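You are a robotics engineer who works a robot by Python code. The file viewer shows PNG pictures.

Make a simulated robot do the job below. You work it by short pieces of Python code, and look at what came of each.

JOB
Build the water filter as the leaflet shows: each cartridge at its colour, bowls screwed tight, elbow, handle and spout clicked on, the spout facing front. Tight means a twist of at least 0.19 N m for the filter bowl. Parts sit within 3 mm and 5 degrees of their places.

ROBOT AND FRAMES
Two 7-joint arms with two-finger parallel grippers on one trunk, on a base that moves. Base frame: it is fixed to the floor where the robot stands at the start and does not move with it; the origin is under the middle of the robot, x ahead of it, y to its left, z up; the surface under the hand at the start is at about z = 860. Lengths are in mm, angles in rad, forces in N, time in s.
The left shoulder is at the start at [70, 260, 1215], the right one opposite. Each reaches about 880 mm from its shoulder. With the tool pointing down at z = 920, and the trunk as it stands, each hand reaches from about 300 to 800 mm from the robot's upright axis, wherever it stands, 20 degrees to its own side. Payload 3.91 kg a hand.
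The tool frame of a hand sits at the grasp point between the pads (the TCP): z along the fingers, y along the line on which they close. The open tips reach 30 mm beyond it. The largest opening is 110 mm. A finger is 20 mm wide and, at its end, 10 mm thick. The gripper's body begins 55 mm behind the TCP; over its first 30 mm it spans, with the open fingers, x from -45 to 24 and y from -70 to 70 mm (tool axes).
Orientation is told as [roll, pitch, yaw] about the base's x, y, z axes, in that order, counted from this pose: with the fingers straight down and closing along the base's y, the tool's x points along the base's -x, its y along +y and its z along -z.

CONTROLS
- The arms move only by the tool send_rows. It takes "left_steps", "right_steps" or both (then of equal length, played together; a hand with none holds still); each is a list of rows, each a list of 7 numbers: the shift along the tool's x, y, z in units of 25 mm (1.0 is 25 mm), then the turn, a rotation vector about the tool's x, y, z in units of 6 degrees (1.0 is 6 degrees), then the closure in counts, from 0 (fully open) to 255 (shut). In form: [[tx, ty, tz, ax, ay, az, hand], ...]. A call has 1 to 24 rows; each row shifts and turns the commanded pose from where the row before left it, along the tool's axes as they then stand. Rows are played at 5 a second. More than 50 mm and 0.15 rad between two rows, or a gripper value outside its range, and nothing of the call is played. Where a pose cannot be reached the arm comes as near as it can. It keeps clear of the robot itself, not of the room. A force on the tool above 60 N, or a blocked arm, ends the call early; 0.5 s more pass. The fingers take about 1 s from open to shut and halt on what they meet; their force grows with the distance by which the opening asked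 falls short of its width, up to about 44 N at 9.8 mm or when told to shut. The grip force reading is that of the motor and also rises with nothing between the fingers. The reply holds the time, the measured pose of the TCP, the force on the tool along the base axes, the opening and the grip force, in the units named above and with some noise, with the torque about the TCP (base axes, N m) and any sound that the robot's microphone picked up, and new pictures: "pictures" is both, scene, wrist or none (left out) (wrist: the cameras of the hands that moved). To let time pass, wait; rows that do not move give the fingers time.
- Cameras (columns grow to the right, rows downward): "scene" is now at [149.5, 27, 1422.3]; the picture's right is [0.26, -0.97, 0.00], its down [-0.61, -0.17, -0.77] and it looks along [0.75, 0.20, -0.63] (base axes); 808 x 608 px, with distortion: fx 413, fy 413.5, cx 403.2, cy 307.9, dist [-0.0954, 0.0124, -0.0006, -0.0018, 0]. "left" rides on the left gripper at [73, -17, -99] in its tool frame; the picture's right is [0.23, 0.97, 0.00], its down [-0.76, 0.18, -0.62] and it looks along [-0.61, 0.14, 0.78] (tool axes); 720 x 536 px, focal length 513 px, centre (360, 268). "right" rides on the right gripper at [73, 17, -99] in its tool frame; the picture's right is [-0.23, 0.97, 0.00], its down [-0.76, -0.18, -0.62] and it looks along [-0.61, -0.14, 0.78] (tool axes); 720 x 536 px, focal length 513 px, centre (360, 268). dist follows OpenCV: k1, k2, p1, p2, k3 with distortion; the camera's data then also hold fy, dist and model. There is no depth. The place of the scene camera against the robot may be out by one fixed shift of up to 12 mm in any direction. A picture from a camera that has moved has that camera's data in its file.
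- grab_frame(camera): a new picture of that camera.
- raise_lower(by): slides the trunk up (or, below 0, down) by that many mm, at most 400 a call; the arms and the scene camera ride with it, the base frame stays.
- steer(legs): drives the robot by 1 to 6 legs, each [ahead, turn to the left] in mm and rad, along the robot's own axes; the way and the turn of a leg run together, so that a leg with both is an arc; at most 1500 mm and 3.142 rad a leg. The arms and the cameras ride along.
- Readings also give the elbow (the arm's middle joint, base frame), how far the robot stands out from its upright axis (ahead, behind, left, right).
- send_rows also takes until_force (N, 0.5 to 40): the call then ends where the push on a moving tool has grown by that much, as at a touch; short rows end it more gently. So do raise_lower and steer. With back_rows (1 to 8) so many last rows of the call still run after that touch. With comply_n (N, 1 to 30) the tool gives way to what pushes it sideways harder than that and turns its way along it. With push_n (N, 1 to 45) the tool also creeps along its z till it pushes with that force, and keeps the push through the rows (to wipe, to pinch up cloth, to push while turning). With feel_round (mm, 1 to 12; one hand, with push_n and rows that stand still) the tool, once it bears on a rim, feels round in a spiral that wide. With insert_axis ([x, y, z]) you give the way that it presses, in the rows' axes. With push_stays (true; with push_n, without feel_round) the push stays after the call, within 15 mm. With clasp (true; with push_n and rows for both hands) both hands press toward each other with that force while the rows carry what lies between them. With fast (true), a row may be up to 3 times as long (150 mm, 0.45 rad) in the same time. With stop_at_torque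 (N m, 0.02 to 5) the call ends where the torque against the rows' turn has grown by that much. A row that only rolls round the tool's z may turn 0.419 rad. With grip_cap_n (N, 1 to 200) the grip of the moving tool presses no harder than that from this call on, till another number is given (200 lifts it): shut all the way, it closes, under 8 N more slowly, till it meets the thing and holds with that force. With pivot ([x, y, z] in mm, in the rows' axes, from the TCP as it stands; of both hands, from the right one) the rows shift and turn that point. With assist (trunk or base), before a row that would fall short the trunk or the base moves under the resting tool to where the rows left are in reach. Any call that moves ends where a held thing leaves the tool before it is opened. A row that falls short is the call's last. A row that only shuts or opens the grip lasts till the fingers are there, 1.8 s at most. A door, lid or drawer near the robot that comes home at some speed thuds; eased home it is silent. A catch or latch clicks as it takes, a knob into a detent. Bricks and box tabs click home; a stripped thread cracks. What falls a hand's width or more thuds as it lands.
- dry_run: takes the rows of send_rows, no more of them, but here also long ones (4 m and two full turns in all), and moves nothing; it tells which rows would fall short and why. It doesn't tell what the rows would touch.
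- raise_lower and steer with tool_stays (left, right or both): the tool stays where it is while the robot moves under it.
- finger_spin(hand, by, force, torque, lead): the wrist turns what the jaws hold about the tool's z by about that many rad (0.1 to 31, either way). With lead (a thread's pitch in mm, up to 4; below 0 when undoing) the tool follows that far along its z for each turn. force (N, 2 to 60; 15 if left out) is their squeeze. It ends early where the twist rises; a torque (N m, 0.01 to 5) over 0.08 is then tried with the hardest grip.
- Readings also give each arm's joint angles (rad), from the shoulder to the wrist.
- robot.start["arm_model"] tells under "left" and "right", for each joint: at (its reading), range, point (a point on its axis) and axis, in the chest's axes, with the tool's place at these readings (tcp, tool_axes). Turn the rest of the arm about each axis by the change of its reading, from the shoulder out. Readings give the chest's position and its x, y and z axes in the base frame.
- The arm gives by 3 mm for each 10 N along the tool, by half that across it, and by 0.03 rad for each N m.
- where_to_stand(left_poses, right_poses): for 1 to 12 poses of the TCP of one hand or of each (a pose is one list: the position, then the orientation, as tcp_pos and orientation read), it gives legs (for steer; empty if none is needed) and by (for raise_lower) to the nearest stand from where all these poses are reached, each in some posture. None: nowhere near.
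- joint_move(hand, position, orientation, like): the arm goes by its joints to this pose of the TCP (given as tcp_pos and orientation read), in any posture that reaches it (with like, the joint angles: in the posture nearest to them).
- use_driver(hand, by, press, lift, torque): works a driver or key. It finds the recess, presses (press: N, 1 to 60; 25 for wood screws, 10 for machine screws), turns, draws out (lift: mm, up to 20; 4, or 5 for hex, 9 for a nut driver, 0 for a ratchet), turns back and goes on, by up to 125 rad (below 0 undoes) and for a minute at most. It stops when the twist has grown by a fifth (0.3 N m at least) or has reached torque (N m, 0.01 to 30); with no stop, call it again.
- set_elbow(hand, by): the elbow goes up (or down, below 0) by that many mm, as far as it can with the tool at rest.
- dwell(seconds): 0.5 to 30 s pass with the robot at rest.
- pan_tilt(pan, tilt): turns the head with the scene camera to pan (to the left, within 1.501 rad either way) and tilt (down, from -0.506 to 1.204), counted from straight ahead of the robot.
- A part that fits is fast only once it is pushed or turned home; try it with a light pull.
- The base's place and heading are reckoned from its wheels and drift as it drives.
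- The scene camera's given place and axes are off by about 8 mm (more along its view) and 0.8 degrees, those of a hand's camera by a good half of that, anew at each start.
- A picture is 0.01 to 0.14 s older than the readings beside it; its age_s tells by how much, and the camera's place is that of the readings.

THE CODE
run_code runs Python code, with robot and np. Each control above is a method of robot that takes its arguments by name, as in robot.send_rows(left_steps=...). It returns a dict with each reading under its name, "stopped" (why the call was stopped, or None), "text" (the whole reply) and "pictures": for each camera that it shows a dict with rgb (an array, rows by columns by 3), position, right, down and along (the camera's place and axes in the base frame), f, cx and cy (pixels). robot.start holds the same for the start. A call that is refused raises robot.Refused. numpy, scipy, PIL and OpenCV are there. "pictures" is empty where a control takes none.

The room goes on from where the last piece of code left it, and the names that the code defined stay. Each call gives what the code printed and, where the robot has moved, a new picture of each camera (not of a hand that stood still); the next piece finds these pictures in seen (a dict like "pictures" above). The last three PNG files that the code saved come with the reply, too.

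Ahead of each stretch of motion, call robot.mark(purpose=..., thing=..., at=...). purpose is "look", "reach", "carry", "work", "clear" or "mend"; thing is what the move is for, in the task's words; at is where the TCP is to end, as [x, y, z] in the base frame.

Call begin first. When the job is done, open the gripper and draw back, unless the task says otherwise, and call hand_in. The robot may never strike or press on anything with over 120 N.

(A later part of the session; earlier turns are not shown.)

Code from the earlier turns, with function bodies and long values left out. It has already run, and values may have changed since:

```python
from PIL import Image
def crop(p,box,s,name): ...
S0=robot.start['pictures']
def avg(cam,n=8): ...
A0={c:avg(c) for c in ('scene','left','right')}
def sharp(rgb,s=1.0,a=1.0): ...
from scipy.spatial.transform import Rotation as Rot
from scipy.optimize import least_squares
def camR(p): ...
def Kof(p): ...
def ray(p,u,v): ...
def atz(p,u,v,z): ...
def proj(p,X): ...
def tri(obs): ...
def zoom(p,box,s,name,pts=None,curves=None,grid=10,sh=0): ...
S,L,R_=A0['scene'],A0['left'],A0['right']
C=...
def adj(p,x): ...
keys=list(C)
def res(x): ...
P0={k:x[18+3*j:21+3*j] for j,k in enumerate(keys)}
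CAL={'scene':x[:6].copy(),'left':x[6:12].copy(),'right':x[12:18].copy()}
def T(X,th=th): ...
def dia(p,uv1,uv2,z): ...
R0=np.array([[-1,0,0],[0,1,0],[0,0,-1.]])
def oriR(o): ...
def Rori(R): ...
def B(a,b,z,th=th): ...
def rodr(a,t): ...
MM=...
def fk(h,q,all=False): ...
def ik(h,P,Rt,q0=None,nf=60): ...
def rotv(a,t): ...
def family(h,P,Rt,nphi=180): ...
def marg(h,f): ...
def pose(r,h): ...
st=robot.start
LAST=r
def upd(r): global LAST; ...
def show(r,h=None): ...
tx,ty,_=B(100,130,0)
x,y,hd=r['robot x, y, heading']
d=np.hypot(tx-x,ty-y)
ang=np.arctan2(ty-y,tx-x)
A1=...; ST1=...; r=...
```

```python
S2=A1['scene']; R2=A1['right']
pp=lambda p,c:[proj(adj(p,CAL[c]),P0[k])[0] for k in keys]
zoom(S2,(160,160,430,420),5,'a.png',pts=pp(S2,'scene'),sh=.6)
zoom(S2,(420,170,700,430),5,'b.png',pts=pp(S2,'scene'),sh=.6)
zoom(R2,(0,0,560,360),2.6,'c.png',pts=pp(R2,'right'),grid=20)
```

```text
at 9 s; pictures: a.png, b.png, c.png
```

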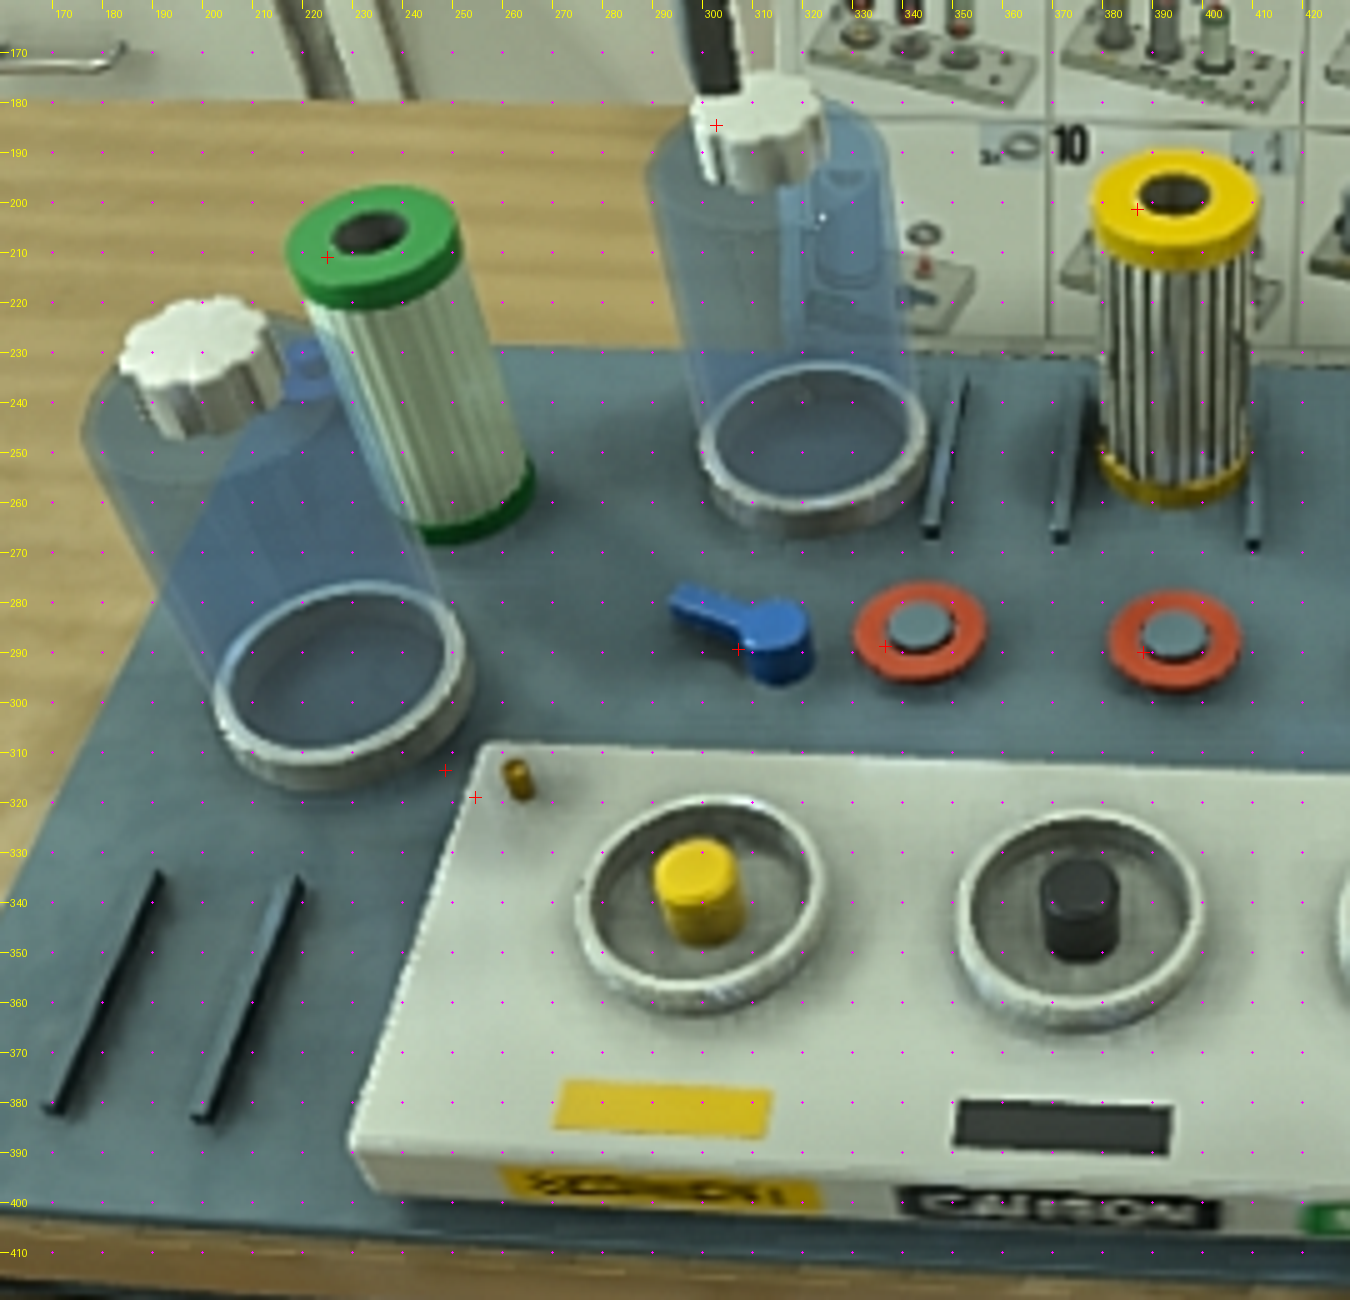

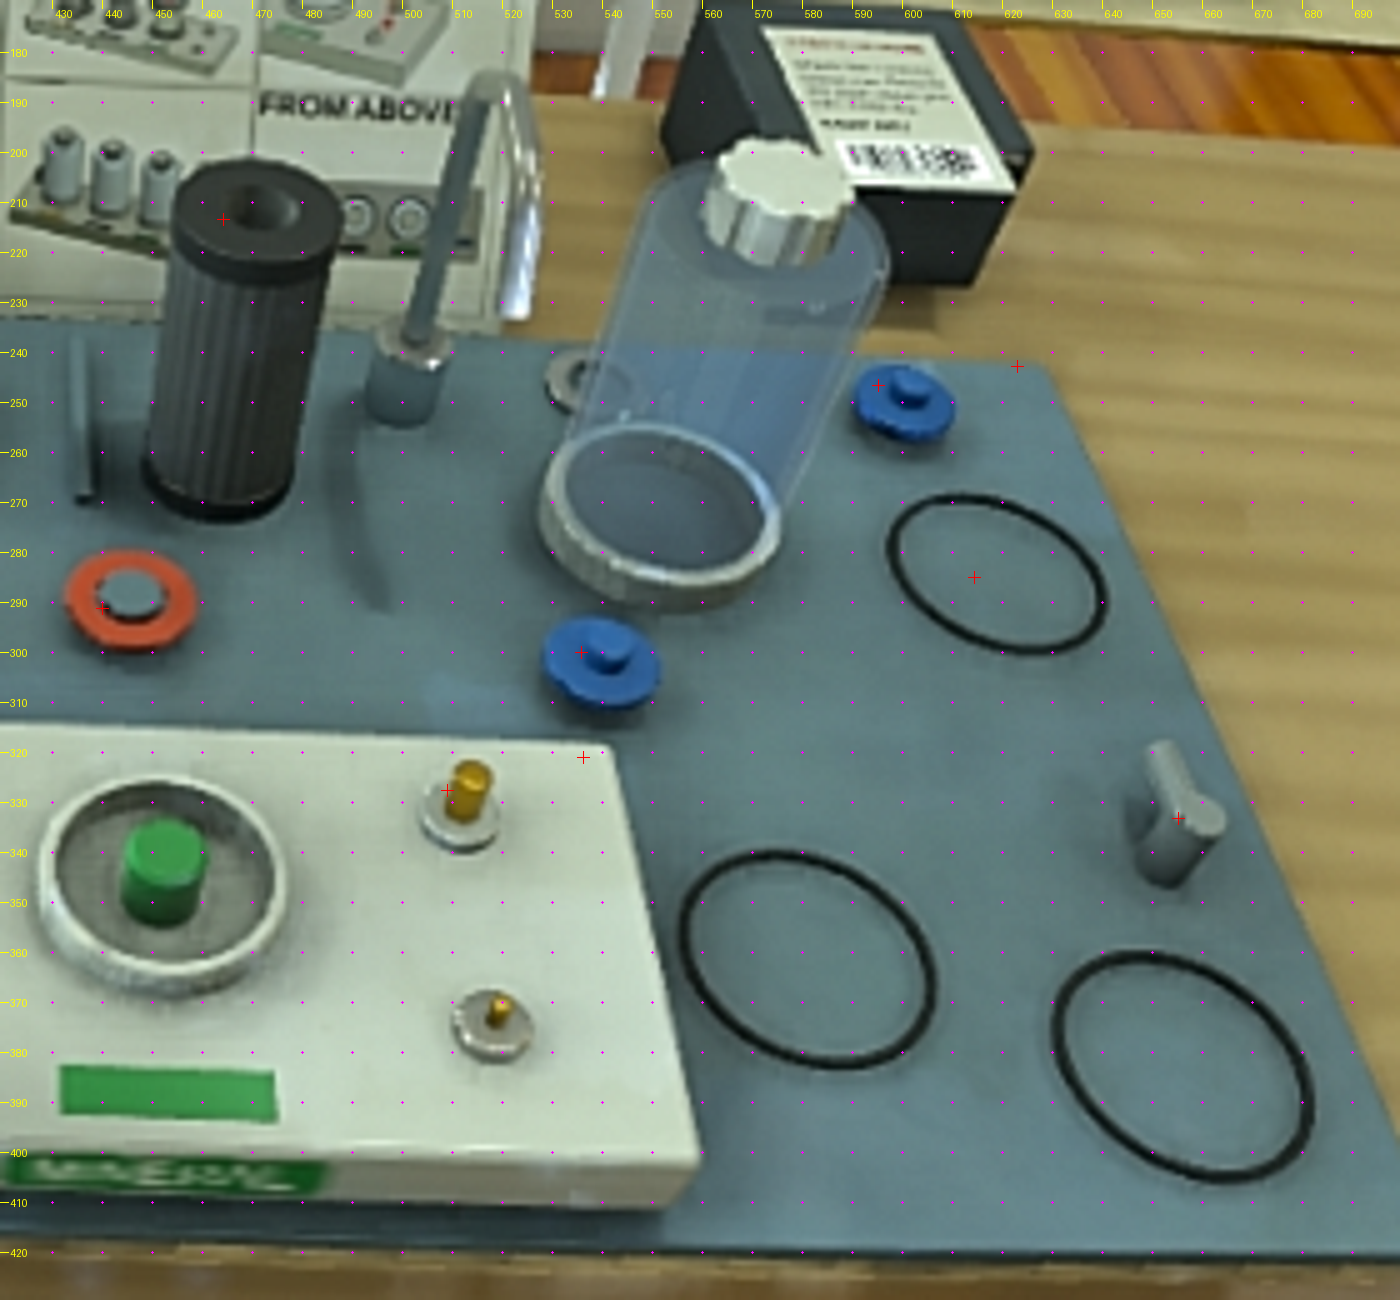

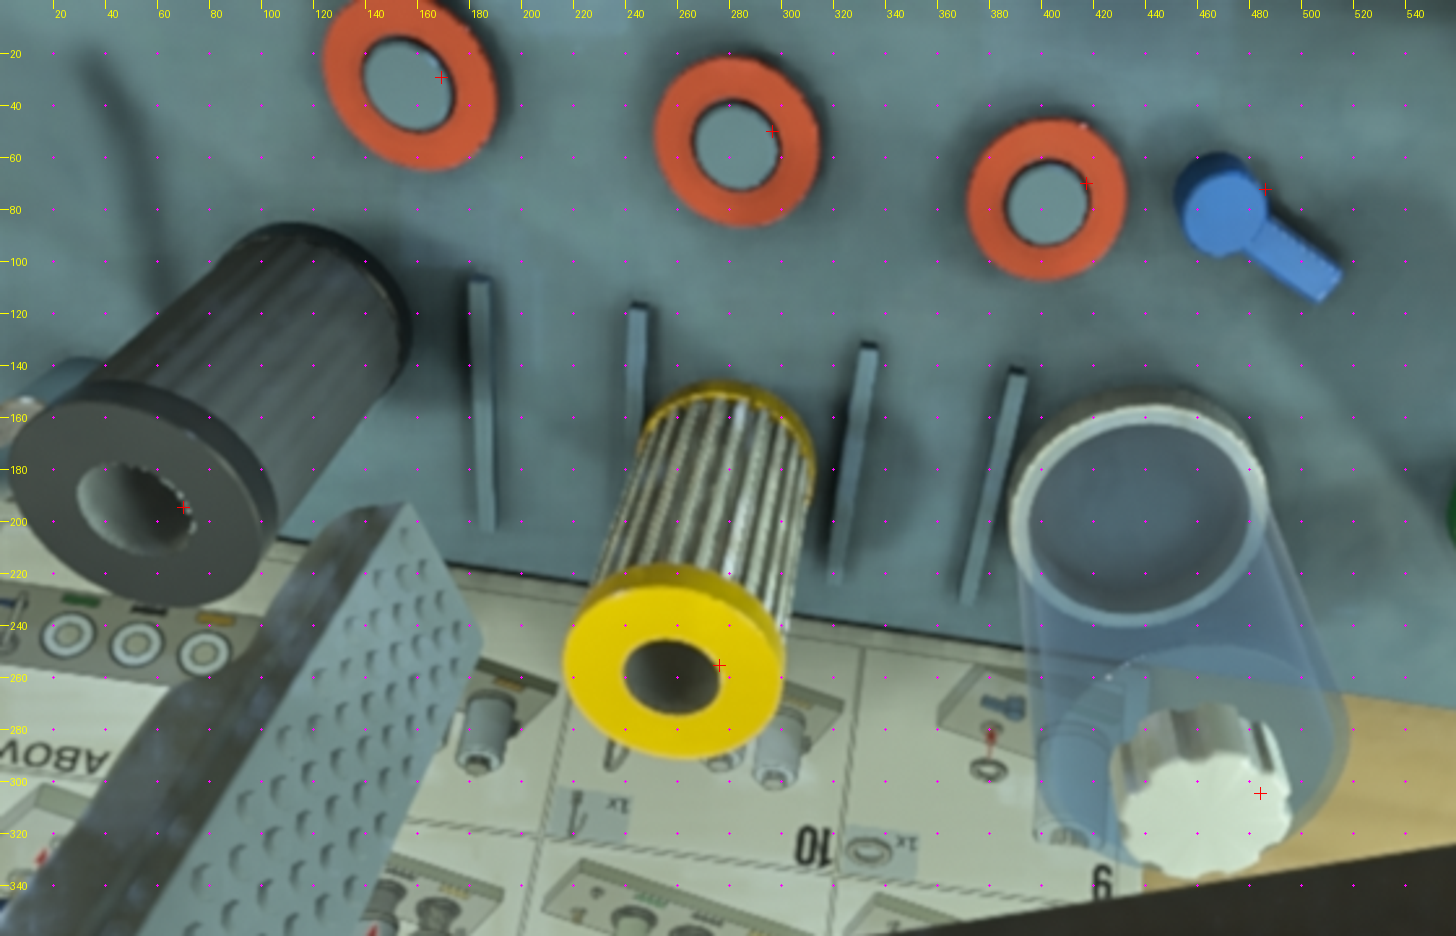

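```python
IMG={'S':(S,'scene',0),'L':(L,'left',0),'R':(R_,'right',0),'S2':(S2,'scene',1),'R2':(R2,'right',1)}
OBS={k:dict(v) for k,v in C.items()}
def add(im,**kw):
    for k,uv in kw.items(): OBS.setdefault(k,{})[im]=uv
add('S2',w1=(343.7,284.7),w2=(394.5,286.5),w3=(445.7,288.1),cy=(394.5,198.4),ck=(471,211.5),cg=(233.7,206.2),handle=(314.8,284.3),capA=(541.2,299.3),capB=(601.7,245.7),elbow=(659,333.3),o3=(618.9,284.3),
    sstub=(514.3,324.6),estub=(262.7,313.6),bowlM=(311.3,181.3),mBR=(542,318),mBL=(256,307.7),matBR=(628,242.7),pY=(298.4,333.5),pK=(375.3,337.3),pG=(452.7,339.7),hstub=(519.8,370),o1=(581,361.3),o2=(656.2,382.8),
    mFL=(229.5,387.5),mFR=(559.7,401.5),bowlL=(199,227.7),bowlR=(575.5,205))
add('S',pY=(200.8,361.3),pK=(268.5,363),pG=(337.2,365),hstub=(394.8,390),o1=(463.9,385),o2=(533.6,402.2),mFL=(133.7,409),mFR=(430.7,418),bowlL=(121.5,271.2),bowlR=(454.6,245.6))
add('R2',w1=(402.5,77.8),w2=(283,56),w3=(156.3,32),cy=(258,260),ck=(52,195),handle=(470.7,81.2),bowlM=(462.3,314.5))
STAND={0:np.zeros(3),1:np.zeros(3)}; REF=1; PW={k:v.copy() for k,v in P0.items()}; NOI={}
def st_apply(p,s):
    q=dict(p); Rz=rodr([0,0,1],s[2]); q['position']=Rz@np.array(p['position'])+[s[0],s[1],0]
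    for k in('right','down','along'): q[k]=Rz@np.array(p[k])
    return q
def cam(im):
    p,c,s=IMG[im]; return st_apply(adj(p,CAL[c]+NOI.get(im,0)),STAND[s])
EXTRA=[]
def BA(verbose=True,sig=.45):
    ks=[k for k in OBS if len(OBS[k])>=2]; ims=list(IMG); sts=[s for s in STAND if s!=REF]; cn=['scene','left','right']
    for k in ks:
        if k not in PW: PW[k]=tri([(cam(i),*uv[:2]) for i,uv in OBS[k].items()])[0]
    x0=np.concatenate([CAL[c] for c in cn]+[STAND[s] for s in sts]+[NOI.get(i,np.zeros(6)) for i in ims]+[PW[k] for k in ks])
    o1=18;o2=o1+3*len(sts);o3=o2+6*len(ims)
    per={i:([j for j,k in enumerate(ks) if i in OBS[k]],np.array([OBS[k][i][:2] for k in ks if i in OBS[k]])) for i in ims}
    def unpack(x):
        for j,c in enumerate(cn): CAL[c]=x[6*j:6*j+6].copy()
        for j,s in enumerate(sts): STAND[s]=x[o1+3*j:o1+3*j+3].copy()
        for j,i in enumerate(ims): NOI[i]=x[o2+6*j:o2+6*j+6].copy()
        X=x[o3:].reshape(-1,3)
        for j,k in enumerate(ks): PW[k]=X[j].copy()
        return X
    pri=np.concatenate([[7,7,9,.008,.008,.008],[2.5]*3+[.005]*3,[2.5]*3+[.005]*3]+[[20,20,.03]]*len(sts)+[[.5]*3+[.001]*3]*len(ims))
    def f(x):
        X=unpack(x); r=[x[:o3]/pri]
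        for i in ims:
            idx,uv=per[i]
            if len(idx): r.append(((proj(cam(i),X[idx])-uv)/sig).ravel())
        for e in EXTRA: r.append(np.atleast_1d(e()))
        return np.concatenate(r)
    s=least_squares(f,x0,x_scale='jac',max_nfev=15,loss='soft_l1',f_scale=2); unpack(s.x)
    if verbose:
        cov=np.linalg.pinv(s.jac.T@s.jac); sd=np.sqrt(np.diag(cov))
        print('cost',s.cost,len(s.fun)-len(s.x))
        for j,c in enumerate(cn): print(c,CAL[c][:3],np.degrees(CAL[c][3:]),'+-',sd[6*j:6*j+3],np.degrees(sd[6*j+3:6*j+6]))
        for s_ in sts: print('stand',s_,STAND[s_][:2],np.degrees(STAND[s_][2]))
        for j,k in enumerate(ks):
            e=max(np.abs(proj(cam(i),PW[k])[0]-uv[:2]).max() for i,uv in OBS[k].items())
            print('%7s'%k,PW[k],'T',T(PW[k],TH)[:2],'sd',sd[o3+3*j:o3+3*j+3].round(1),'e %.1f'%e)
TH=0.235
BA()
d=PW['mFL']+PW['mBL']-PW['mFR']-PW['mBR']; print(np.arctan2(-d[0],d[1]))
```

```text
cost 31.808225794231898 77
scene [-0.2   7.15 -7.6 ] [-0.74  0.51 -0.2 ] +- [3.48 3.59 2.56] [0.29 0.23 0.19]
left [-0.38 -1.08  0.56] [0.  0.2 0.2] +- [2.07 2.   1.88] [0.22 0.23 0.18]
right [ 6.76 -1.29 -0.97] [ 0.17  0.43 -0.45] +- [2.61 2.04 1.86] [0.23 0.24 0.18]
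stand 0 [5.41 0.09] -0.5852662295823695
     w1 [639.21 434.95 891.88] T [722.92 274.16] sd [3.2 2.4 3.8] e 0.2
     w2 [660.52 349.65 890.94] T [723.78 186.24] sd [3.3 2.5 3.7] e 0.1
     w3 [681.12 263.85 891.51] T [723.83  98.01] sd [3.3 2.8 3.6] e 0.3
     cy [758.25 378.39 999.79] T [825.51 191.43] sd [4.  2.6 3.2] e 0.2
     ck [762.4  247.92 998.5 ] T [799.17  63.58] sd [3.8 3.  3. ] e 0.4
     cg [664.53 631.65 999.02] T [793.34 459.56] sd [3.8 3.6 3.7] e 0.6
 handle [619.55 479.65 898.66] T [714.21 322.2 ] sd [3.1 2.4 3.9] e 0.5
   capA [696.98 103.15 898.57] T [701.84 -61.98] sd [3.3 3.5 3.3] e 1.1
   capB [871.28  -4.48 898.36] T [ 846.28 -207.23] sd [5.1 4.4 4.2] e 0.6
  elbow [673.   -87.82 904.21] T [ 634.05 -242.11] sd [3.4 4.3 3.8] e 0.8
     o3 [792.66 -39.75 880.93] T [ 761.62 -223.23] sd [4.4 4.4 4.1] e 0.2
  sstub [596.48 146.32 935.98] T [614.15   3.41] sd [2.8 3.2 3.4] e 0.4
  estub [517.7 516.5 927. ] T [623.73 381.76] sd [2.5 2.4 3.6] e 0.3
  bowlM [ 719.93  508.67 1033.65] T [818.59 327.06] sd [4.  2.8 3.4] e 0.5
    mBR [641.52 103.02 911.37] T [647.88 -49.19] sd [3.1 3.5 3.5] e 0.6
    mBL [534.51 540.68 912.9 ] T [645.71 401.36] sd [2.6 2.5 3.7] e 0.3
  matBR [927.13 -68.79 878.11] T [ 885.63 -282.78] sd [6.3 4.9 5. ] e 0.2
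     pY [492.64 442.49 936.39] T [582.13 315.62] sd [3.2 3.1 4.8] e 0.0
     pK [519.95 335.84 933.6 ] T [583.86 205.55] sd [3.3 2.7 4.7] e 0.4
     pG [547.02 229.15 931.95] T [585.35  95.48] sd [3.3 2.9 4.4] e 0.1
  hstub [527.47 129.48 924.77] T [543.12   3.1 ] sd [3.1 3.3 4.4] e 0.1
     o1 [601.81  29.66 878.47] T [ 592.17 -111.28] sd [3.9 3.9 4.9] e 0.1
     o2 [592.27 -86.29 879.87] T [ 555.9  -221.83] sd [3.9 4.6 5. ] e 0.2
    mFL [394.99 505.66 913.61] T [501.87 399.79] sd [2.6 3.6 5.4] e 0.3
    mFR [503.09  68.11 908.15] T [505.12 -50.91] sd [3.  3.6 4.6] e 0.1
  bowlL [ 560.84  613.74 1037.03] T [688.33 466.29] sd [4.8 5.3 4.7] e 0.2
  bowlR [ 785.72   87.57 1031.18] T [784.51 -97.78] sd [5.4 3.9 3.8] e 0.2
0.24100639742389204
at 9 s; pictures: none, as the robot has not moved
```

```python
for h in ('left','right'):
    P,Rt=pose(ST1,h); p=A1[h]
    print(h,Rt.T@(p['position']-P),(Rt.T@camR(p)).T.round(4).tolist())
    q=np.array(ST1[h+'_joint angles']); Pc,Rc=fk(h,q); Cax=np.array(ST1['chest axes']).T
    print('fk',np.array(ST1['chest position'])+Cax@Pc,P)
def tile(ims,name,cols=2):
    w=max(i.width for i in ims);h=max(i.height for i in ims); rows=(len(ims)+cols-1)//cols
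    o=Image.new('RGB',(w*cols,h*rows))
    for k,i in enumerate(ims): o.paste(i,((k%cols)*w,(k//cols)*h))
    o.save(name)
tile([zoom(A1['left'],(110,95,190,195),7,None),zoom(A1['left'],(525,180,605,280),7,None)],'a.png')
tile([zoom(A0['right'],(120,180,200,280),7,None),zoom(A0['right'],(545,90,625,190),7,None)],'b.png')
```

```text
left [ 74.74 -17.87 -99.55] [[0.2283, 0.9736, -0.0007], [-0.7605, 0.1779, -0.6245], [-0.6079, 0.1431, 0.781]]
fk [ 312.13  747.62 1199.26] [ 312.2  748.5 1199.8]
right [ 73.95  16.8  -97.91] [[-0.2267, 0.974, 0.001], [-0.7609, -0.1764, -0.6244], [-0.608, -0.1423, 0.7811]]
fk [ 611.56  380.26 1174.7 ] [ 611.2  380.9 1175.9]
at 9 s; pictures: a.png, b.png
```

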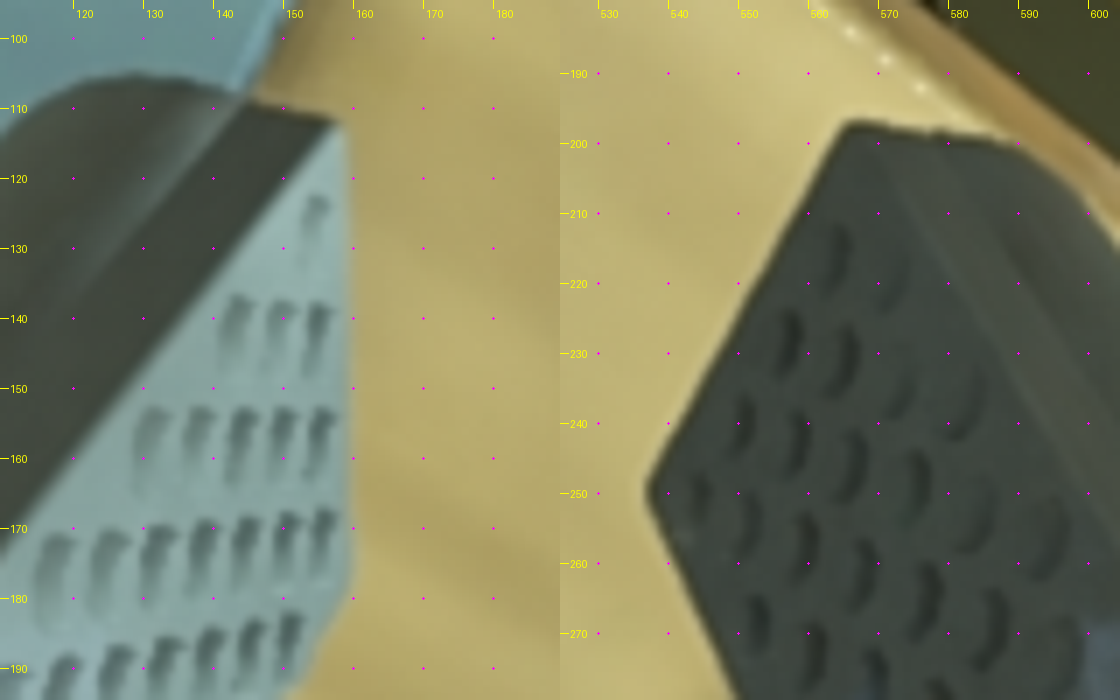

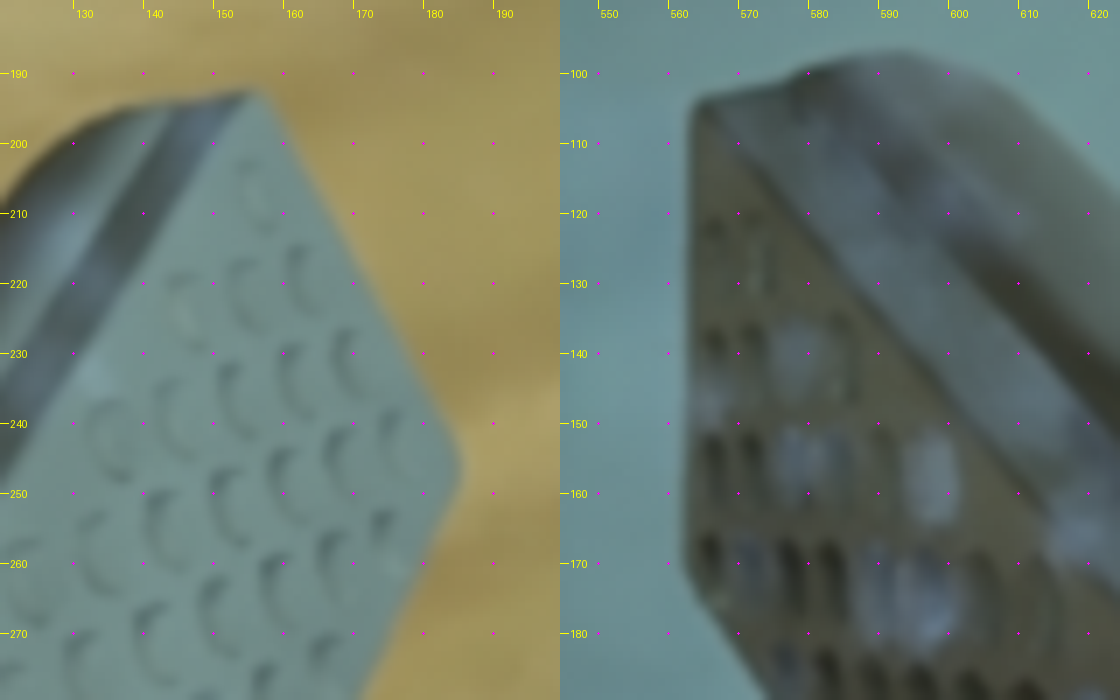

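```python
for A in (A0,A1):
    l,r_=A['left'],A['right']; print(camR(l).T@(r_['position']-l['position']),np.degrees(Rot.from_matrix(camR(l).T@camR(r_)).as_rotvec()))
NOM={'left':dict(position=np.array([73,-17,-99.]),right=[.2275,.9738,0],down=[-.7612,.1778,-.6236],along=[-.6073,.1419,.7817],f=513.,cx=360.,cy=268.),
     'right':dict(position=np.array([73,17,-99.]),right=[-.2275,.9738,0],down=[-.7612,-.1778,-.6236],along=[-.6073,-.1419,.7817],f=513.,cx=360.,cy=268.)}
TIP={'left':{(1,-1):(158.8,111.8),(-1,-1):(160,178.5),(1,1):(565.3,196.3),(-1,1):(536.3,250)},
     'right':{(1,-1):(156.3,191.8),(-1,-1):(186.2,246),(1,1):(563.3,103.5),(-1,1):(562,171.5)}}
for h in TIP:
    for z in (25,30):
        print(h,z,[atz(NOM[h],*uv,z)[:2].round(1) for uv in TIP[h].values()])
```

```text
[-433.41  -74.92  -27.52] [ -0.07 -16.35  20.53]
[-432.34  -76.94  -29.16] [ -0.05 -16.45  20.52]
left 25 [array([ 13.7, -54.5]), array([ -5.4, -54.4]), array([14.5, 55.3]), array([-4.5, 55.6])]
left 30 [array([ 11.3, -56.1]), array([ -8.6, -55.9]), array([12.1, 58.2]), array([-7.6, 58.5])]
right 25 [array([ 15.7, -54.2]), array([ -3.3, -54.2]), array([15.7, 55. ]), array([-3.4, 54.9])]
right 30 [array([ 13.4, -57.1]), array([ -6.4, -57.1]), array([13.4, 56.6]), array([-6.4, 56.5])]
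at 9 s; pictures: none, as the robot has not moved
```

```python
TH=0.241
def Rw(yaw,lean=0.,roll=0.):
    # yaw in base frame; lean>0: hand's body leans back (toward the camera side)
    return rodr([0,0,1],yaw)@rodr([0,1,0],-lean)@rodr([1,0,0],roll)@R0
def tochest(P,Rt,r=None):
    r=r or LAST; Cx=np.array(r['chest axes']).T; return Cx.T@(np.array(P)-np.array(r['chest position'])),Cx.T@Rt
def feas(h,P,Rt,r=None):
    f=family(h,*tochest(P,Rt,r),nphi=240)
    if not len(f): return None
    mg=np.minimum(f-MM[h]['lo'],MM[h]['hi']-f).min(1); 
    return f[mg.argmax()],mg.max()
print(Rw(0,.3)[:,2])
for n,P in [('elbow',PW['elbow']+[0,0,18]),('estub',PW['estub']+[0,0,32]),('pY',PW['pY']),('pK',PW['pK']),('pG',PW['pG']),('o1',PW['o1']+[0,0,30]),('o2',PW['o2']+[0,0,30]),('o3',PW['o3']+[0,0,30]),('w1',PW['w1']+[0,0,25]),('cy',PW['cy']+[0,0,10])]:
    for lean in ((0,.3) if n in('elbow','estub') else (0,)):
        s=''
        for d in (0,.2,.4,.8,1.2,1.57,2.4,3.14):
            o=feas('right',P,Rw(TH+d,lean)); s+=' d%.1f:%s'%(d,'-' if o is None else '%.2f(q7 %.1f)'%(o[1],o[0][6]))
        print(n,lean,s)
zoom(A1['scene'],(260,0,440,200),5,'a.png')
zoom(A0['scene'],(560,130,760,310),5,'b.png')
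```

```text
[ 0.3   0.   -0.96]
elbow 0  d0.0:0.46(q7 2.5) d0.2:0.46(q7 2.3) d0.4:0.46(q7 2.5) d0.8:0.46(q7 2.1) d1.2:0.47(q7 1.7) d1.6:0.47(q7 1.3) d2.4:0.47(q7 0.5) d3.1:0.46(q7 -0.6)
elbow 0.3  d0.0:0.29(q7 2.5) d0.2:0.31(q7 2.2) d0.4:0.34(q7 2.2) d0.8:0.42(q7 1.5) d1.2:0.50(q7 1.1) d1.6:0.57(q7 0.8) d2.4:0.60(q7 -0.0) d3.1:0.49(q7 -0.1)
estub 0  d0.0:0.17(q7 -2.8) d0.2:0.13(q7 -2.9) d0.4:0.15(q7 2.9) d0.8:0.21(q7 2.5) d1.2:0.21(q7 2.1) d1.6:0.21(q7 1.7) d2.4:0.21(q7 0.9) d3.1:0.21(q7 0.1)
estub 0.3  d0.0:0.19(q7 -2.8) d0.2:0.16(q7 -2.8) d0.4:0.11(q7 -2.9) d0.8:0.32(q7 2.7) d1.2:0.44(q7 2.2) d1.6:0.46(q7 1.8) d2.4:0.38(q7 0.9) d3.1:0.15(q7 0.2)
pY 0  d0.0:0.34(q7 -2.7) d0.2:0.23(q7 -2.8) d0.4:0.10(q7 -2.9) d0.8:0.26(q7 2.7) d1.2:0.38(q7 2.4) d1.6:0.37(q7 2.0) d2.4:0.37(q7 1.2) d3.1:0.38(q7 0.4)
pK 0  d0.0:0.35(q7 -2.7) d0.2:0.20(q7 -2.8) d0.4:0.05(q7 -3.0) d0.8:0.20(q7 2.8) d1.2:0.40(q7 2.4) d1.6:0.40(q7 2.1) d2.4:0.40(q7 1.2) d3.1:0.43(q7 0.5)
pG 0  d0.0:0.28(q7 -2.7) d0.2:0.10(q7 -2.9) d0.4:- d0.8:0.23(q7 2.8) d1.2:0.26(q7 2.4) d1.6:0.31(q7 2.0) d2.4:0.31(q7 1.2) d3.1:0.26(q7 0.4)
o1 0  d0.0:- d0.2:- d0.4:- d0.8:- d1.2:- d1.6:- d2.4:- d3.1:-
o2 0  d0.0:- d0.2:- d0.4:- d0.8:- d1.2:- d1.6:- d2.4:- d3.1:-
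o3 0  d0.0:0.24(q7 2.6) d0.2:0.25(q7 2.1) d0.4:0.25(q7 1.9) d0.8:0.46(q7 2.5) d1.2:0.46(q7 2.1) d1.6:0.47(q7 1.7) d2.4:0.47(q7 0.9) d3.1:0.45(q7 0.2)
w1 0  d0.0:0.08(q7 2.9) d0.2:0.20(q7 2.8) d0.4:0.32(q7 2.7) d0.8:0.38(q7 2.3) d1.2:0.38(q7 1.9) d1.6:0.38(q7 1.5) d2.4:0.38(q7 0.7) d3.1:0.37(q7 -0.0)
cy 0  d0.0:0.25(q7 2.7) d0.2:0.25(q7 2.5) d0.4:0.25(q7 2.3) d0.8:0.25(q7 1.9) d1.2:0.24(q7 1.5) d1.6:0.24(q7 1.1) d2.4:0.24(q7 0.3) d3.1:0.25(q7 -0.4)
at 9 s; pictures: a.png, b.png
```

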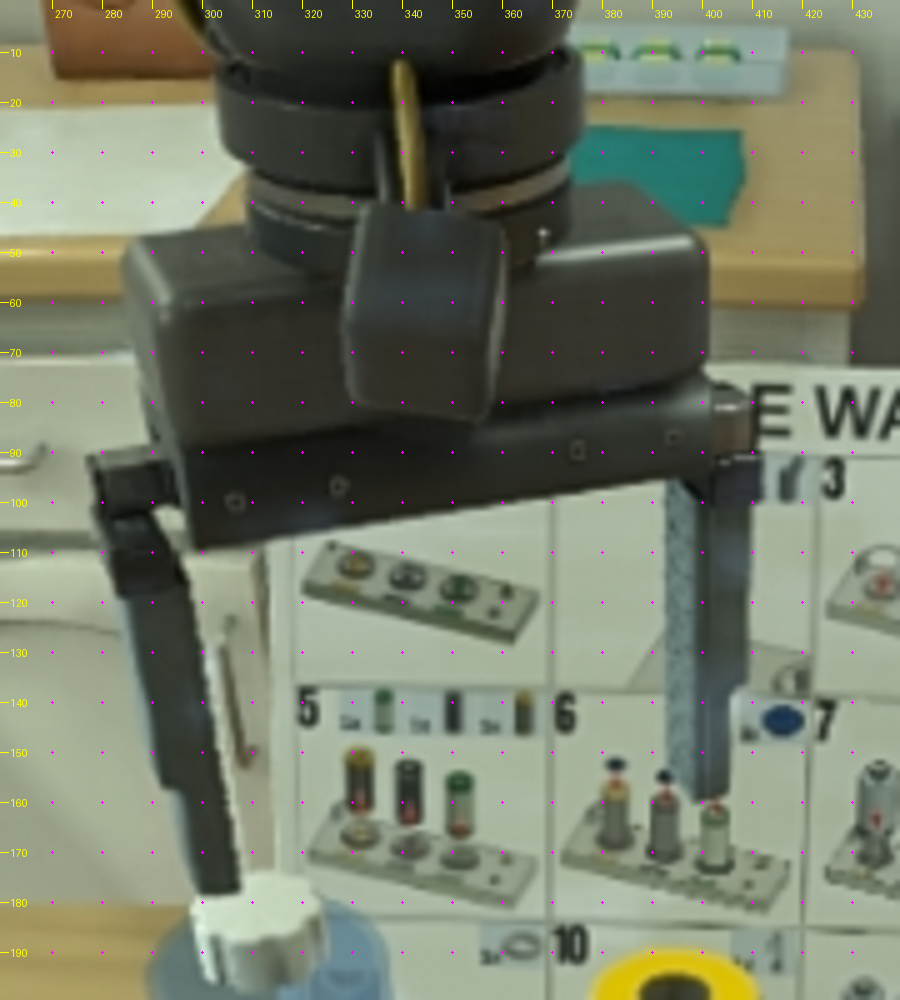

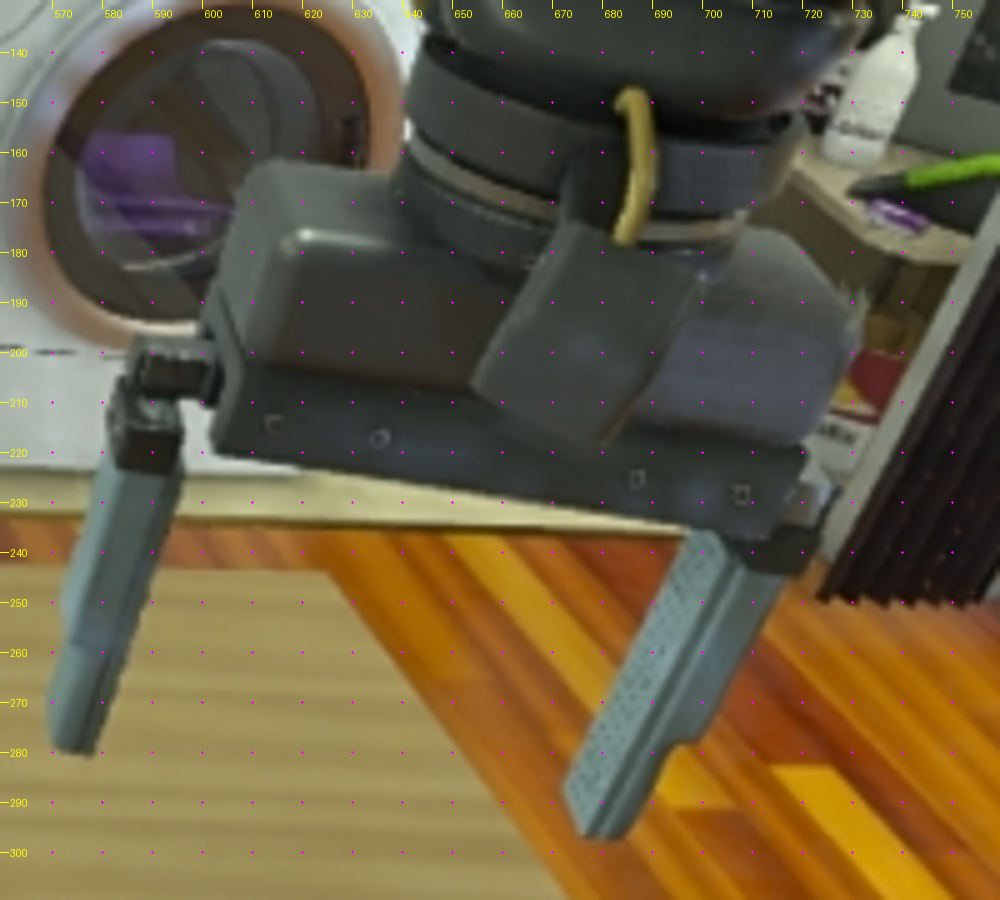

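```python
from scipy.interpolate import PchipInterpolator, CubicSpline
def W(a,b,z): return np.array(B(a,b,z,TH))
def TT(X): return T(X,TH)
def cnt(w): return float(np.clip(255*(1-w/110.),0,255))
# commanded state per hand: position, yaw, lean, closure
CM={}
def est_pose(h,r,p=None):
    P,Rt=pose(r,h); Pc,Rc=fk(h,np.array(r[h+'_joint angles'])); Cx=np.array(r['chest axes']).T
    Ps=[P,np.array(r['chest position'])+Cx@Pc]
    if p is not None: Ps.append(p['position']-Rt@NOM[h]['position'])
    return np.mean(Ps,0),Rt
for h in ('left','right'):
    P,Rt=est_pose(h,ST1,A1[h]); CM[h]=dict(P=P,yaw=0.638,lean=0.,g=0.)
def state(h): c=CM[h]; return np.array([*c['P'],c['yaw'],c['lean']])
def path(h,wps,v=36.,w=.14,ease=True,nmin=1,s0=None):
    s0=state(h) if s0 is None else s0
    pts=[s0]
    for wp in wps:
        P=wp[0]; pts.append(np.array([*P,wp[1] if len(wp)>1 and wp[1] is not None else pts[-1][3],wp[2] if len(wp)>2 else pts[-1][4]]))
    pts=np.array(pts); cost=lambda d:np.maximum(np.linalg.norm(d[:,:3],axis=1)/v,np.linalg.norm(d[:,3:],axis=1)/w)
    t=np.concatenate([[0],np.cumsum(np.maximum(cost(np.diff(pts,axis=0)),1e-4))])
    tt=np.linspace(0,t[-1],400); D=PchipInterpolator(t,pts)(tt)
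    s=np.concatenate([[0],np.cumsum(cost(np.diff(D,axis=0))+1e-9)]); Lr=s[-1]
    n=max(nmin,int(np.ceil(Lr-1e-6)))
    while True:
        sp=np.ones(n)
        if ease: 
            k=np.arange(n); sp=np.minimum(1,np.minimum((k+1)/2.5,(n-k)/3.))
        if sp.sum()>=Lr-1e-6: break
        n+=1
    u=np.cumsum(sp)/sp.sum()*Lr
    return np.array([np.interp(u,s,D[:,i]) for i in range(5)]).T
def mkrows(h,tr,g=None,s0=None):
    s0=state(h) if s0 is None else s0; g0=CM[h]['g']; n=len(tr)
    gs=np.full(n,g0) if g is None else (np.full(n,g) if np.isscalar(g) else np.array(g))
    rows=[]; P=s0[:3]; R=Rw(s0[3],s0[4])
    for s,gg in zip(tr,gs):
        R2=Rw(s[3],s[4]); rows.append([*(R.T@(s[:3]-P)/25),*(Rot.from_matrix(R.T@R2).as_rotvec()/np.radians(6)),gg]); P=s[:3];R=R2
    return [[float(x) for x in r] for r in rows],gs
def boxpts(x,y,z,d=7):
    g=[np.linspace(a,b,max(2,int(abs(b-a)/d)+1)) for a,b in (x,y,z)]; return np.array(np.meshgrid(*g)).reshape(3,-1).T
def hand_pts(h,w):
    sg=1 if h=='right' else -1; o=[]
    for s in(-1,1):
        o+=[boxpts((-10,10),(s*w/2,s*(w/2+10)),(5,30),4),boxpts((-10,10),(s*w/2,s*(w/2+15)),(-55,5),6)]
    yy=max(60,w/2+15)
    o+=[boxpts((-45,24),(-yy,yy),(-85,-55)),boxpts((-45,30),(-62,62),(-120,-85)),boxpts((-42,42),(-42,42),(-230,-120),12),boxpts((52,100),(-2*sg,38*sg),(-140,-80))]
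    return np.vstack(o)
ZM=877.
OB={}   # name: (x,y,radius,z0,z1)
def setob(n,P,r,z1,z0=860): OB[n]=(P[0],P[1],r,z0,z1)
for k in('cy','ck','cg'): setob(k,PW[k],26.5,1001)
for k in('bowlL','bowlM','bowlR'): setob(k,PW[k],43,1020); setob(k+'k',PW[k],22,1038)
setob('spout',W(845,-10,0),14,1040);setob('spout2',W(810,-14,0),14,1045);setob('spout3',W(775,-18,0),14,1020)
for k in('pY','pK','pG'): setob(k,PW[k],12,935); setob(k+'c',PW[k],37,924)
setob('sstub',PW['sstub'],12,937);setob('hstub',PW['hstub'],12,926);setob('handle',PW['handle'],12,899);setob('capA',PW['capA'],23,899);setob('capB',PW['capB'],23,899)
def clear(h,tr,w,skip=(),held=None,top=3):
    hp=hand_pts(h,w)
    if held is not None: hp=np.vstack([hp,held])
    out={}
    for i,s in enumerate(tr):
        X=s[:3]+hp@Rw(s[3],s[4]).T
        for n,(x,y,r,z0,z1) in OB.items():
            if n in skip: continue
            dr=np.hypot(X[:,0]-x,X[:,1]-y)-r; dz=X[:,2]-z1
            d=np.where((dr<0)&(dz<0),np.maximum(dr,dz),np.hypot(np.maximum(dr,0),np.maximum(dz,0))).min()
            if d<out.get(n,(1e9,))[0]: out[n]=(round(float(d)),i)
        a=X[:,0]*np.cos(TH)+X[:,1]*np.sin(TH); b=-X[:,0]*np.sin(TH)+X[:,1]*np.cos(TH)
        d=np.sqrt(np.maximum(886-a,0)**2+np.maximum(X[:,2]-1110,0)**2+np.maximum(np.abs(b-128)-190,0)**2).min()
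        if d<out.get('leaflet',(1e9,))[0]: out['leaflet']=(round(float(d)),i)
    return sorted(out.items(),key=lambda kv:kv[1][0])[:top]
def dry(h,tr,g=None):
    if len(tr)>24:
        tr=tr[np.unique(np.linspace(0,len(tr)-1,24).round().astype(int))]; g=None
    rows,_=mkrows(h,tr,g); return robot.dry_run(**{h+'_steps':rows})['text']
def go(h,tr,g=None,**kw):
    rows,gs=mkrows(h,tr,g); n=len(rows); k=int(np.ceil(n/24)); idx=np.array_split(np.arange(n),k)
    for ii in idx:
        r=upd(robot.send_rows(**{h+'_steps':[rows[i] for i in ii]},**kw)); e=tr[ii[-1]]
        CM[h]=dict(P=e[:3].copy(),yaw=e[3],lean=e[4],g=gs[ii[-1]])
        if r['stopped']: break
    show(r,h); print(' cmd',CM[h]['P'],'err',np.array(r[h+'_tcp_pos'])-CM[h]['P'],np.degrees(Rot.from_matrix(pose(r,h)[1]@Rw(CM[h]['yaw'],CM[h]['lean']).T).as_rotvec()))
    return r
tr=path('right',[(W(625,60,1085),TH+1.7)])
print(len(tr),clear('right',tr,110),dry('right',tr))
tr2=path('right',[(W(625,60,1085),TH+1.7),(PW['elbow']+[0,0,100],TH+3.1),(PW['elbow']+[0,0,20],TH+3.1),(PW['elbow']+[0,0,100],TH+3.1),(PW['estub']+[0,0,130],TH+3.1),(PW['estub']+[0,0,30],TH+3.1)])
print(len(tr2),clear('right',tr2,40),dry('right',tr2))
```

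```text
12 [('ck', (98, 11)), ('spout3', (106, 11)), ('pG', (122, 11))] every row is in reach
47 [('bowlL', (3, 46)), ('pYc', (11, 46)), ('bowlLk', (19, 46))] right hand would fall short: row 10, 11, 12, 13, 14 (row 10: joint 3, 5 at its end (1 is at the shoulder); short by 19.0 mm and 0.07 rad; another posture of the arm reaches the last pose; with assist the robot looks for a place from which the rows are in reach)
at 9 s; pictures: scene
```

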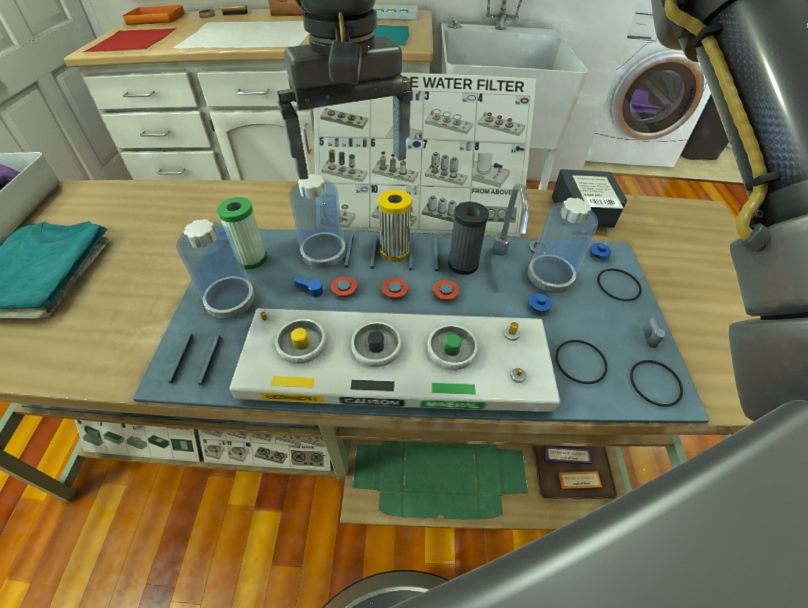

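```python
def branches(h,P,Rt,dz=0,r=None):
    Pc,Rc=tochest(np.array(P)-[0,0,dz],Rt,r); lo,hi=MM[h]['lo'].copy(),MM[h]['hi'].copy()
    f=family(h,Pc,Rc,nphi=360)
    if not len(f): return []
    from scipy.cluster.hierarchy import fclusterdata
    lab=fclusterdata(f[:,:6],.3,criterion='distance',method='single') if len(f)>1 else np.array([1])
    out=[]
    for l in np.unique(lab):
        g=f[lab==l]; mg=np.minimum(g-lo,hi-g)[:,:6].min(1); out.append((g[mg.argmax()],mg.max(),len(g)))
    return out
for dz in (0,100,200):
  print('trunk',dz)
  for n,P in [('elbow',PW['elbow']+[0,0,18]),('o1',PW['o1']+[0,0,30]),('o2',PW['o2']+[0,0,30]),('o3',PW['o3']+[0,0,30]),('pG',PW['pG']),('pK',PW['pK']),('estub',PW['estub']+[0,0,32]),('w1',PW['w1']+[0,0,20])]:
    print('  ',n,tochest(P,R0)[0].round(0),' | '.join('%s m%.2f n%d'%(q.round(1),m,k) for q,m,k in branches('right',P,Rw(TH+2.6),dz)))
```

```text
trunk 0
   elbow [ 337. -551. -293.] [1.9 0.2 2.  2.  1.  0.1 0.3] m0.47 n15 | [-0.4  1.9 -0.   2.  -1.   0.1 -0.1] m0.47 n15 | [-0.7  1.7  0.4  2.  -1.3 -0.  -0.1] m0.12 n1
   o1 [ 350. -414. -307.] 
   o2 [ 273. -502. -305.] 
   o3 [ 462. -583. -304.] [1.8 0.2 2.1 1.5 1.  0.3 0.7] m0.46 n31 | [-0.9  2.3 -0.   1.6 -0.5  0.4  0. ] m0.24 n33 | [ 1.9  1.2 -2.3  1.5 -1.2  0.2 -0.3] m0.27 n11
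   pG [ 425. -221. -283.] [ 2.   0.4 -2.4  2.2 -0.9  0.   1. ] m0.20 n1 | [ 2.1  0.3 -2.6  2.2 -0.6  0.   1. ] m0.00 n1 | [ 1.9  0.5 -2.1  2.2 -1.1  0.   1. ] m0.31 n1 | [ 1.7  0.6 -1.8  2.2 -1.4 -0.   0.9] m0.06 n1
   pK [ 466. -119. -281.] [ 1.9  0.2 -2.1  1.9 -1.   0.1  1. ] m0.42 n12
   estub [ 572.   27. -256.] [ 1.8 -0.2 -2.   1.1 -1.2  0.4  0.7] m0.21 n37
   w1 [ 621. -111. -303.] [ 1.7  0.1 -2.2  1.2 -1.1  0.4  0.5] m0.38 n32
trunk 100
   elbow [ 337. -551. -293.] [ 1.6  0.2  2.1  1.9  1.  -0.1  0.4] m0.42 n18 | [-0.9  2.  -0.   1.9 -0.5 -0.  -0.1] m0.21 n23 | [ 1.7  1.4 -2.2  1.9 -1.1 -0.1 -0.2] m0.34 n1 | [ 1.9  1.4 -2.5  1.9 -1.  -0.1 -0.2] m0.11 n1 | [ 1.4  1.4 -1.9  1.9 -1.1 -0.2 -0.2] m0.35 n1 | [ 0.3  1.4 -0.5  1.9 -1.4 -0.3 -0.3] m0.06 n1 | [ 0.4  1.4 -0.7  1.9 -1.3 -0.2 -0.3] m0.14 n1 | [ 0.7  1.4 -1.1  1.9 -1.3 -0.2 -0.3] m0.21 n1 | [ 1.   1.4 -1.5  1.9 -1.2 -0.2 -0.2] m0.28 n1
   o1 [ 350. -414. -307.] [ 1.6 -0.1  2.3  2.1  0.9 -0.3  0.6] m0.30 n7 | [ 1.6  1.1 -2.3  2.1 -1.  -0.3  0.3] m0.24 n2 | [ 1.5  1.1 -2.1  2.1 -1.1 -0.3  0.3] m0.38 n1 | [ 1.3  1.2 -1.7  2.1 -1.2 -0.3  0.3] m0.24 n1 | [ 0.9  1.2 -1.3  2.1 -1.4 -0.4  0.2] m0.07 n1
   o2 [ 273. -502. -305.] [ 1.6  0.2  2.2  2.1  1.1 -0.3  0.2] m0.37 n8 | [-0.9  1.9  0.   2.2 -0.7 -0.3 -0. ] m0.21 n8 | [-1.1  1.7  0.4  2.2 -0.9 -0.3 -0.1] m0.03 n1 | [-0.2  1.3 -0.2  2.1 -1.4 -0.4 -0.1] m0.08 n1 | [ 0.1  1.5 -0.6  2.1 -1.2 -0.3 -0.1] m0.27 n1 | [ 1.3  1.5 -1.9  2.1 -1.1 -0.3 -0.1] m0.37 n1
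   o3 [ 462. -583. -304.] [ 1.5  1.1 -2.1  1.4 -1.   0.1 -0.4] m0.44 n24 | [ 0.4  0.3  0.6  1.5 -0.  -2.  -2.9] m0.01 n20 | [1.6 0.3 2.1 1.4 1.  0.1 0.9] m0.43 n34
   pG [ 425. -221. -283.] [ 1.6  0.5 -2.2  2.1 -1.  -0.2  0.8] m0.39 n8
   pK [ 466. -119. -281.] [ 1.6  0.2 -2.1  1.8 -1.  -0.1  0.9] m0.42 n17
   estub [ 572.   27. -256.] [ 0.7 -0.3 -0.4  1.2 -0.  -2.  -1.7] m0.05 n55 | [ 1.5 -0.2 -1.9  0.9 -1.3  0.2  0.5] m0.19 n42
   w1 [ 621. -111. -303.] [ 0.7 -0.2 -0.2  1.2 -0.  -1.9 -1.9] m0.15 n138 | [ 1.5  0.  -2.1  1.  -1.1  0.3  0.4] m0.41 n45
trunk 200
   elbow [ 337. -551. -293.] [ 1.1  1.3 -1.9  1.7 -0.8 -0.2 -0.3] m0.64 n26 | [ 1.3  0.2  2.1  1.6  1.1 -0.3  0.7] m0.40 n25 | [ 0.1  0.1  0.8  1.7 -0.1 -1.9 -3. ] m0.12 n36 | [ 0.   0.2  0.6  1.7  0.5 -1.9  3. ] m0.11 n23
   o1 [ 350. -414. -307.] [ 1.1  1.1 -2.   1.9 -0.9 -0.4  0.1] m0.59 n20 | [-0.  -0.   0.5  1.9 -0.  -1.9 -2.7] m0.13 n49 | [ 1.3 -0.1  2.3  1.9  0.9 -0.4  0.8] m0.28 n19
   o2 [ 273. -502. -305.] [ 1.2  0.1  2.2  1.9  1.1 -0.5  0.5] m0.35 n16 | [ 0.7  1.4 -1.5  1.9 -0.8 -0.4 -0.3] m0.61 n20 | [-0.1  0.1  0.6  1.9  0.5 -1.9  3. ] m0.11 n18 | [ 0.  -0.1  1.   1.9 -0.2 -1.9 -3. ] m0.13 n26
   o3 [ 462. -583. -304.] [ 1.3  0.3  2.1  1.1  1.  -0.   1.1] m0.43 n57 | [ 1.2  1.  -1.9  1.1 -0.9  0.1 -0.4] m0.60 n63 | [ 0.5  0.3  0.4  1.   1.1 -1.7  2.5] m0.35 n64 | [ 0.4  0.4  0.8  1.  -1.1 -1.7 -2. ] m0.35 n94
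   pG [ 425. -221. -283.] [ 0.1 -0.  -0.1  1.9  0.  -1.9 -2.1] m0.07 n47 | [ 1.4  0.5 -2.1  1.8 -1.  -0.3  0.6] m0.45 n19
   pK [ 466. -119. -281.] [ 0.2 -0.1 -0.3  1.7  0.  -1.9 -1.9] m0.11 n75 | [ 1.4  0.2 -2.1  1.6 -1.  -0.2  0.7] m0.45 n28
   estub [ 572.   27. -256.] [ 1.  -0.3 -0.6  0.5 -1.2 -1.2 -0.4] m0.14 n193
   w1 [ 621. -111. -303.] [ 1.2 -0.3  1.8  0.3  1.1  0.2  2.4] m0.07 n41 | [ 0.9 -0.1 -0.5  0.5 -1.  -1.1 -0.9] m0.35 n137 | [ 1.3 -0.1 -2.3  0.6 -0.9  0.4  0.3] m0.28 n36
at 9 s; pictures: none, as the robot has not moved
```

```python
robot.mark(purpose="reach",thing="elbow",at=[673,-88,922])
r=upd(robot.raise_lower(by=110,tool_stays='both')); show(r)
def resync(h,r=None,p=None):
    r=r or LAST; P,Rt=est_pose(h,r,p); c=CM[h]
    d=Rot.from_matrix(Rt@Rw(c['yaw'],c['lean']).T).as_rotvec(); print('resync',h,P-c['P'],np.degrees(d))
    c['P']=P; 
    if abs(d[2])>.004: c['yaw']+=d[2]
resync('left');resync('right')
tr2=path('right',[(W(625,60,1085),TH+1.7),(PW['elbow']+[0,0,100],TH+3.1),(PW['elbow']+[0,0,20],TH+3.1),(PW['elbow']+[0,0,100],TH+3.1),(PW['estub']+[0,0,130],TH+3.1),(PW['estub']+[0,0,30],TH+3.1)])
print(dry('right',tr2))
tr=path('right',[(W(625,60,1085),TH+1.7)])
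r=go('right',tr,np.linspace(0,cnt(70),len(tr)))
def snap(name,h,n=5,stand=None):
    p=avg(h,n); p['cmd']=dict(CM[h]) if h in CM else None; p['read']={k:v for k,v in LAST.items() if k not in('pictures','text')}
    IMG[name]=(p,h,CUR if stand is None else stand); return p
CUR=1
p=snap('R3','right'); snap('S3','scene')
```

```text
t=11.5 stop=None
 left pos [312.3, 749.0, 1199.6] ori [0.0, 0.002, 0.637] F [0.7, -0.6, -0.8] M [0.01, -0.06, 0.01] w 110.1 g 0.1 q [2.208, 0.627, -2.208, 1.669, -1.293, 0.48, 2.517]
 right pos [611.6, 380.7, 1175.6] ori [0.001, 0.001, 0.637] F [-0.4, 1.0, -0.1] M [0.0, -0.01, 0.0] w 109.9 g 0.0 q [2.014, 0.243, -1.962, 1.515, -1.319, 0.443, 2.813] 
 robot x, y, heading: [73.5, 157.1, 0.638] | chest position: [74.1, 155.6, 1323.5]
resync left [ 0.35  1.23 -0.65] [-0.07  0.09 -0.06]
resync right [ 0.78  0.59 -0.18] [ 0.01  0.08 -0.06]
every row is in reach
t=14.3 stop=None
 right pos [592.1, 205.9, 1085.1] ori [-0.004, -0.003, 1.935] F [-0.4, -0.5, -0.3] M [0.01, 0.0, -0.02] w 70.1 g 0.0 q [2.009, 0.653, -2.145, 2.152, -1.133, 0.127, 1.7] 
 right joints allow a turn about the tool's z of: [1.222, -4.712] | robot x, y, heading: [73.5, 157.1, 0.638] | chest position: [73.8, 154.9, 1326.0]
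 cmd [ 592.62  207.44 1085.  ] err [-0.52 -1.54  0.1 ] [ 0.24 -0.15 -0.34]
at 14 s; pictures: scene, right
```

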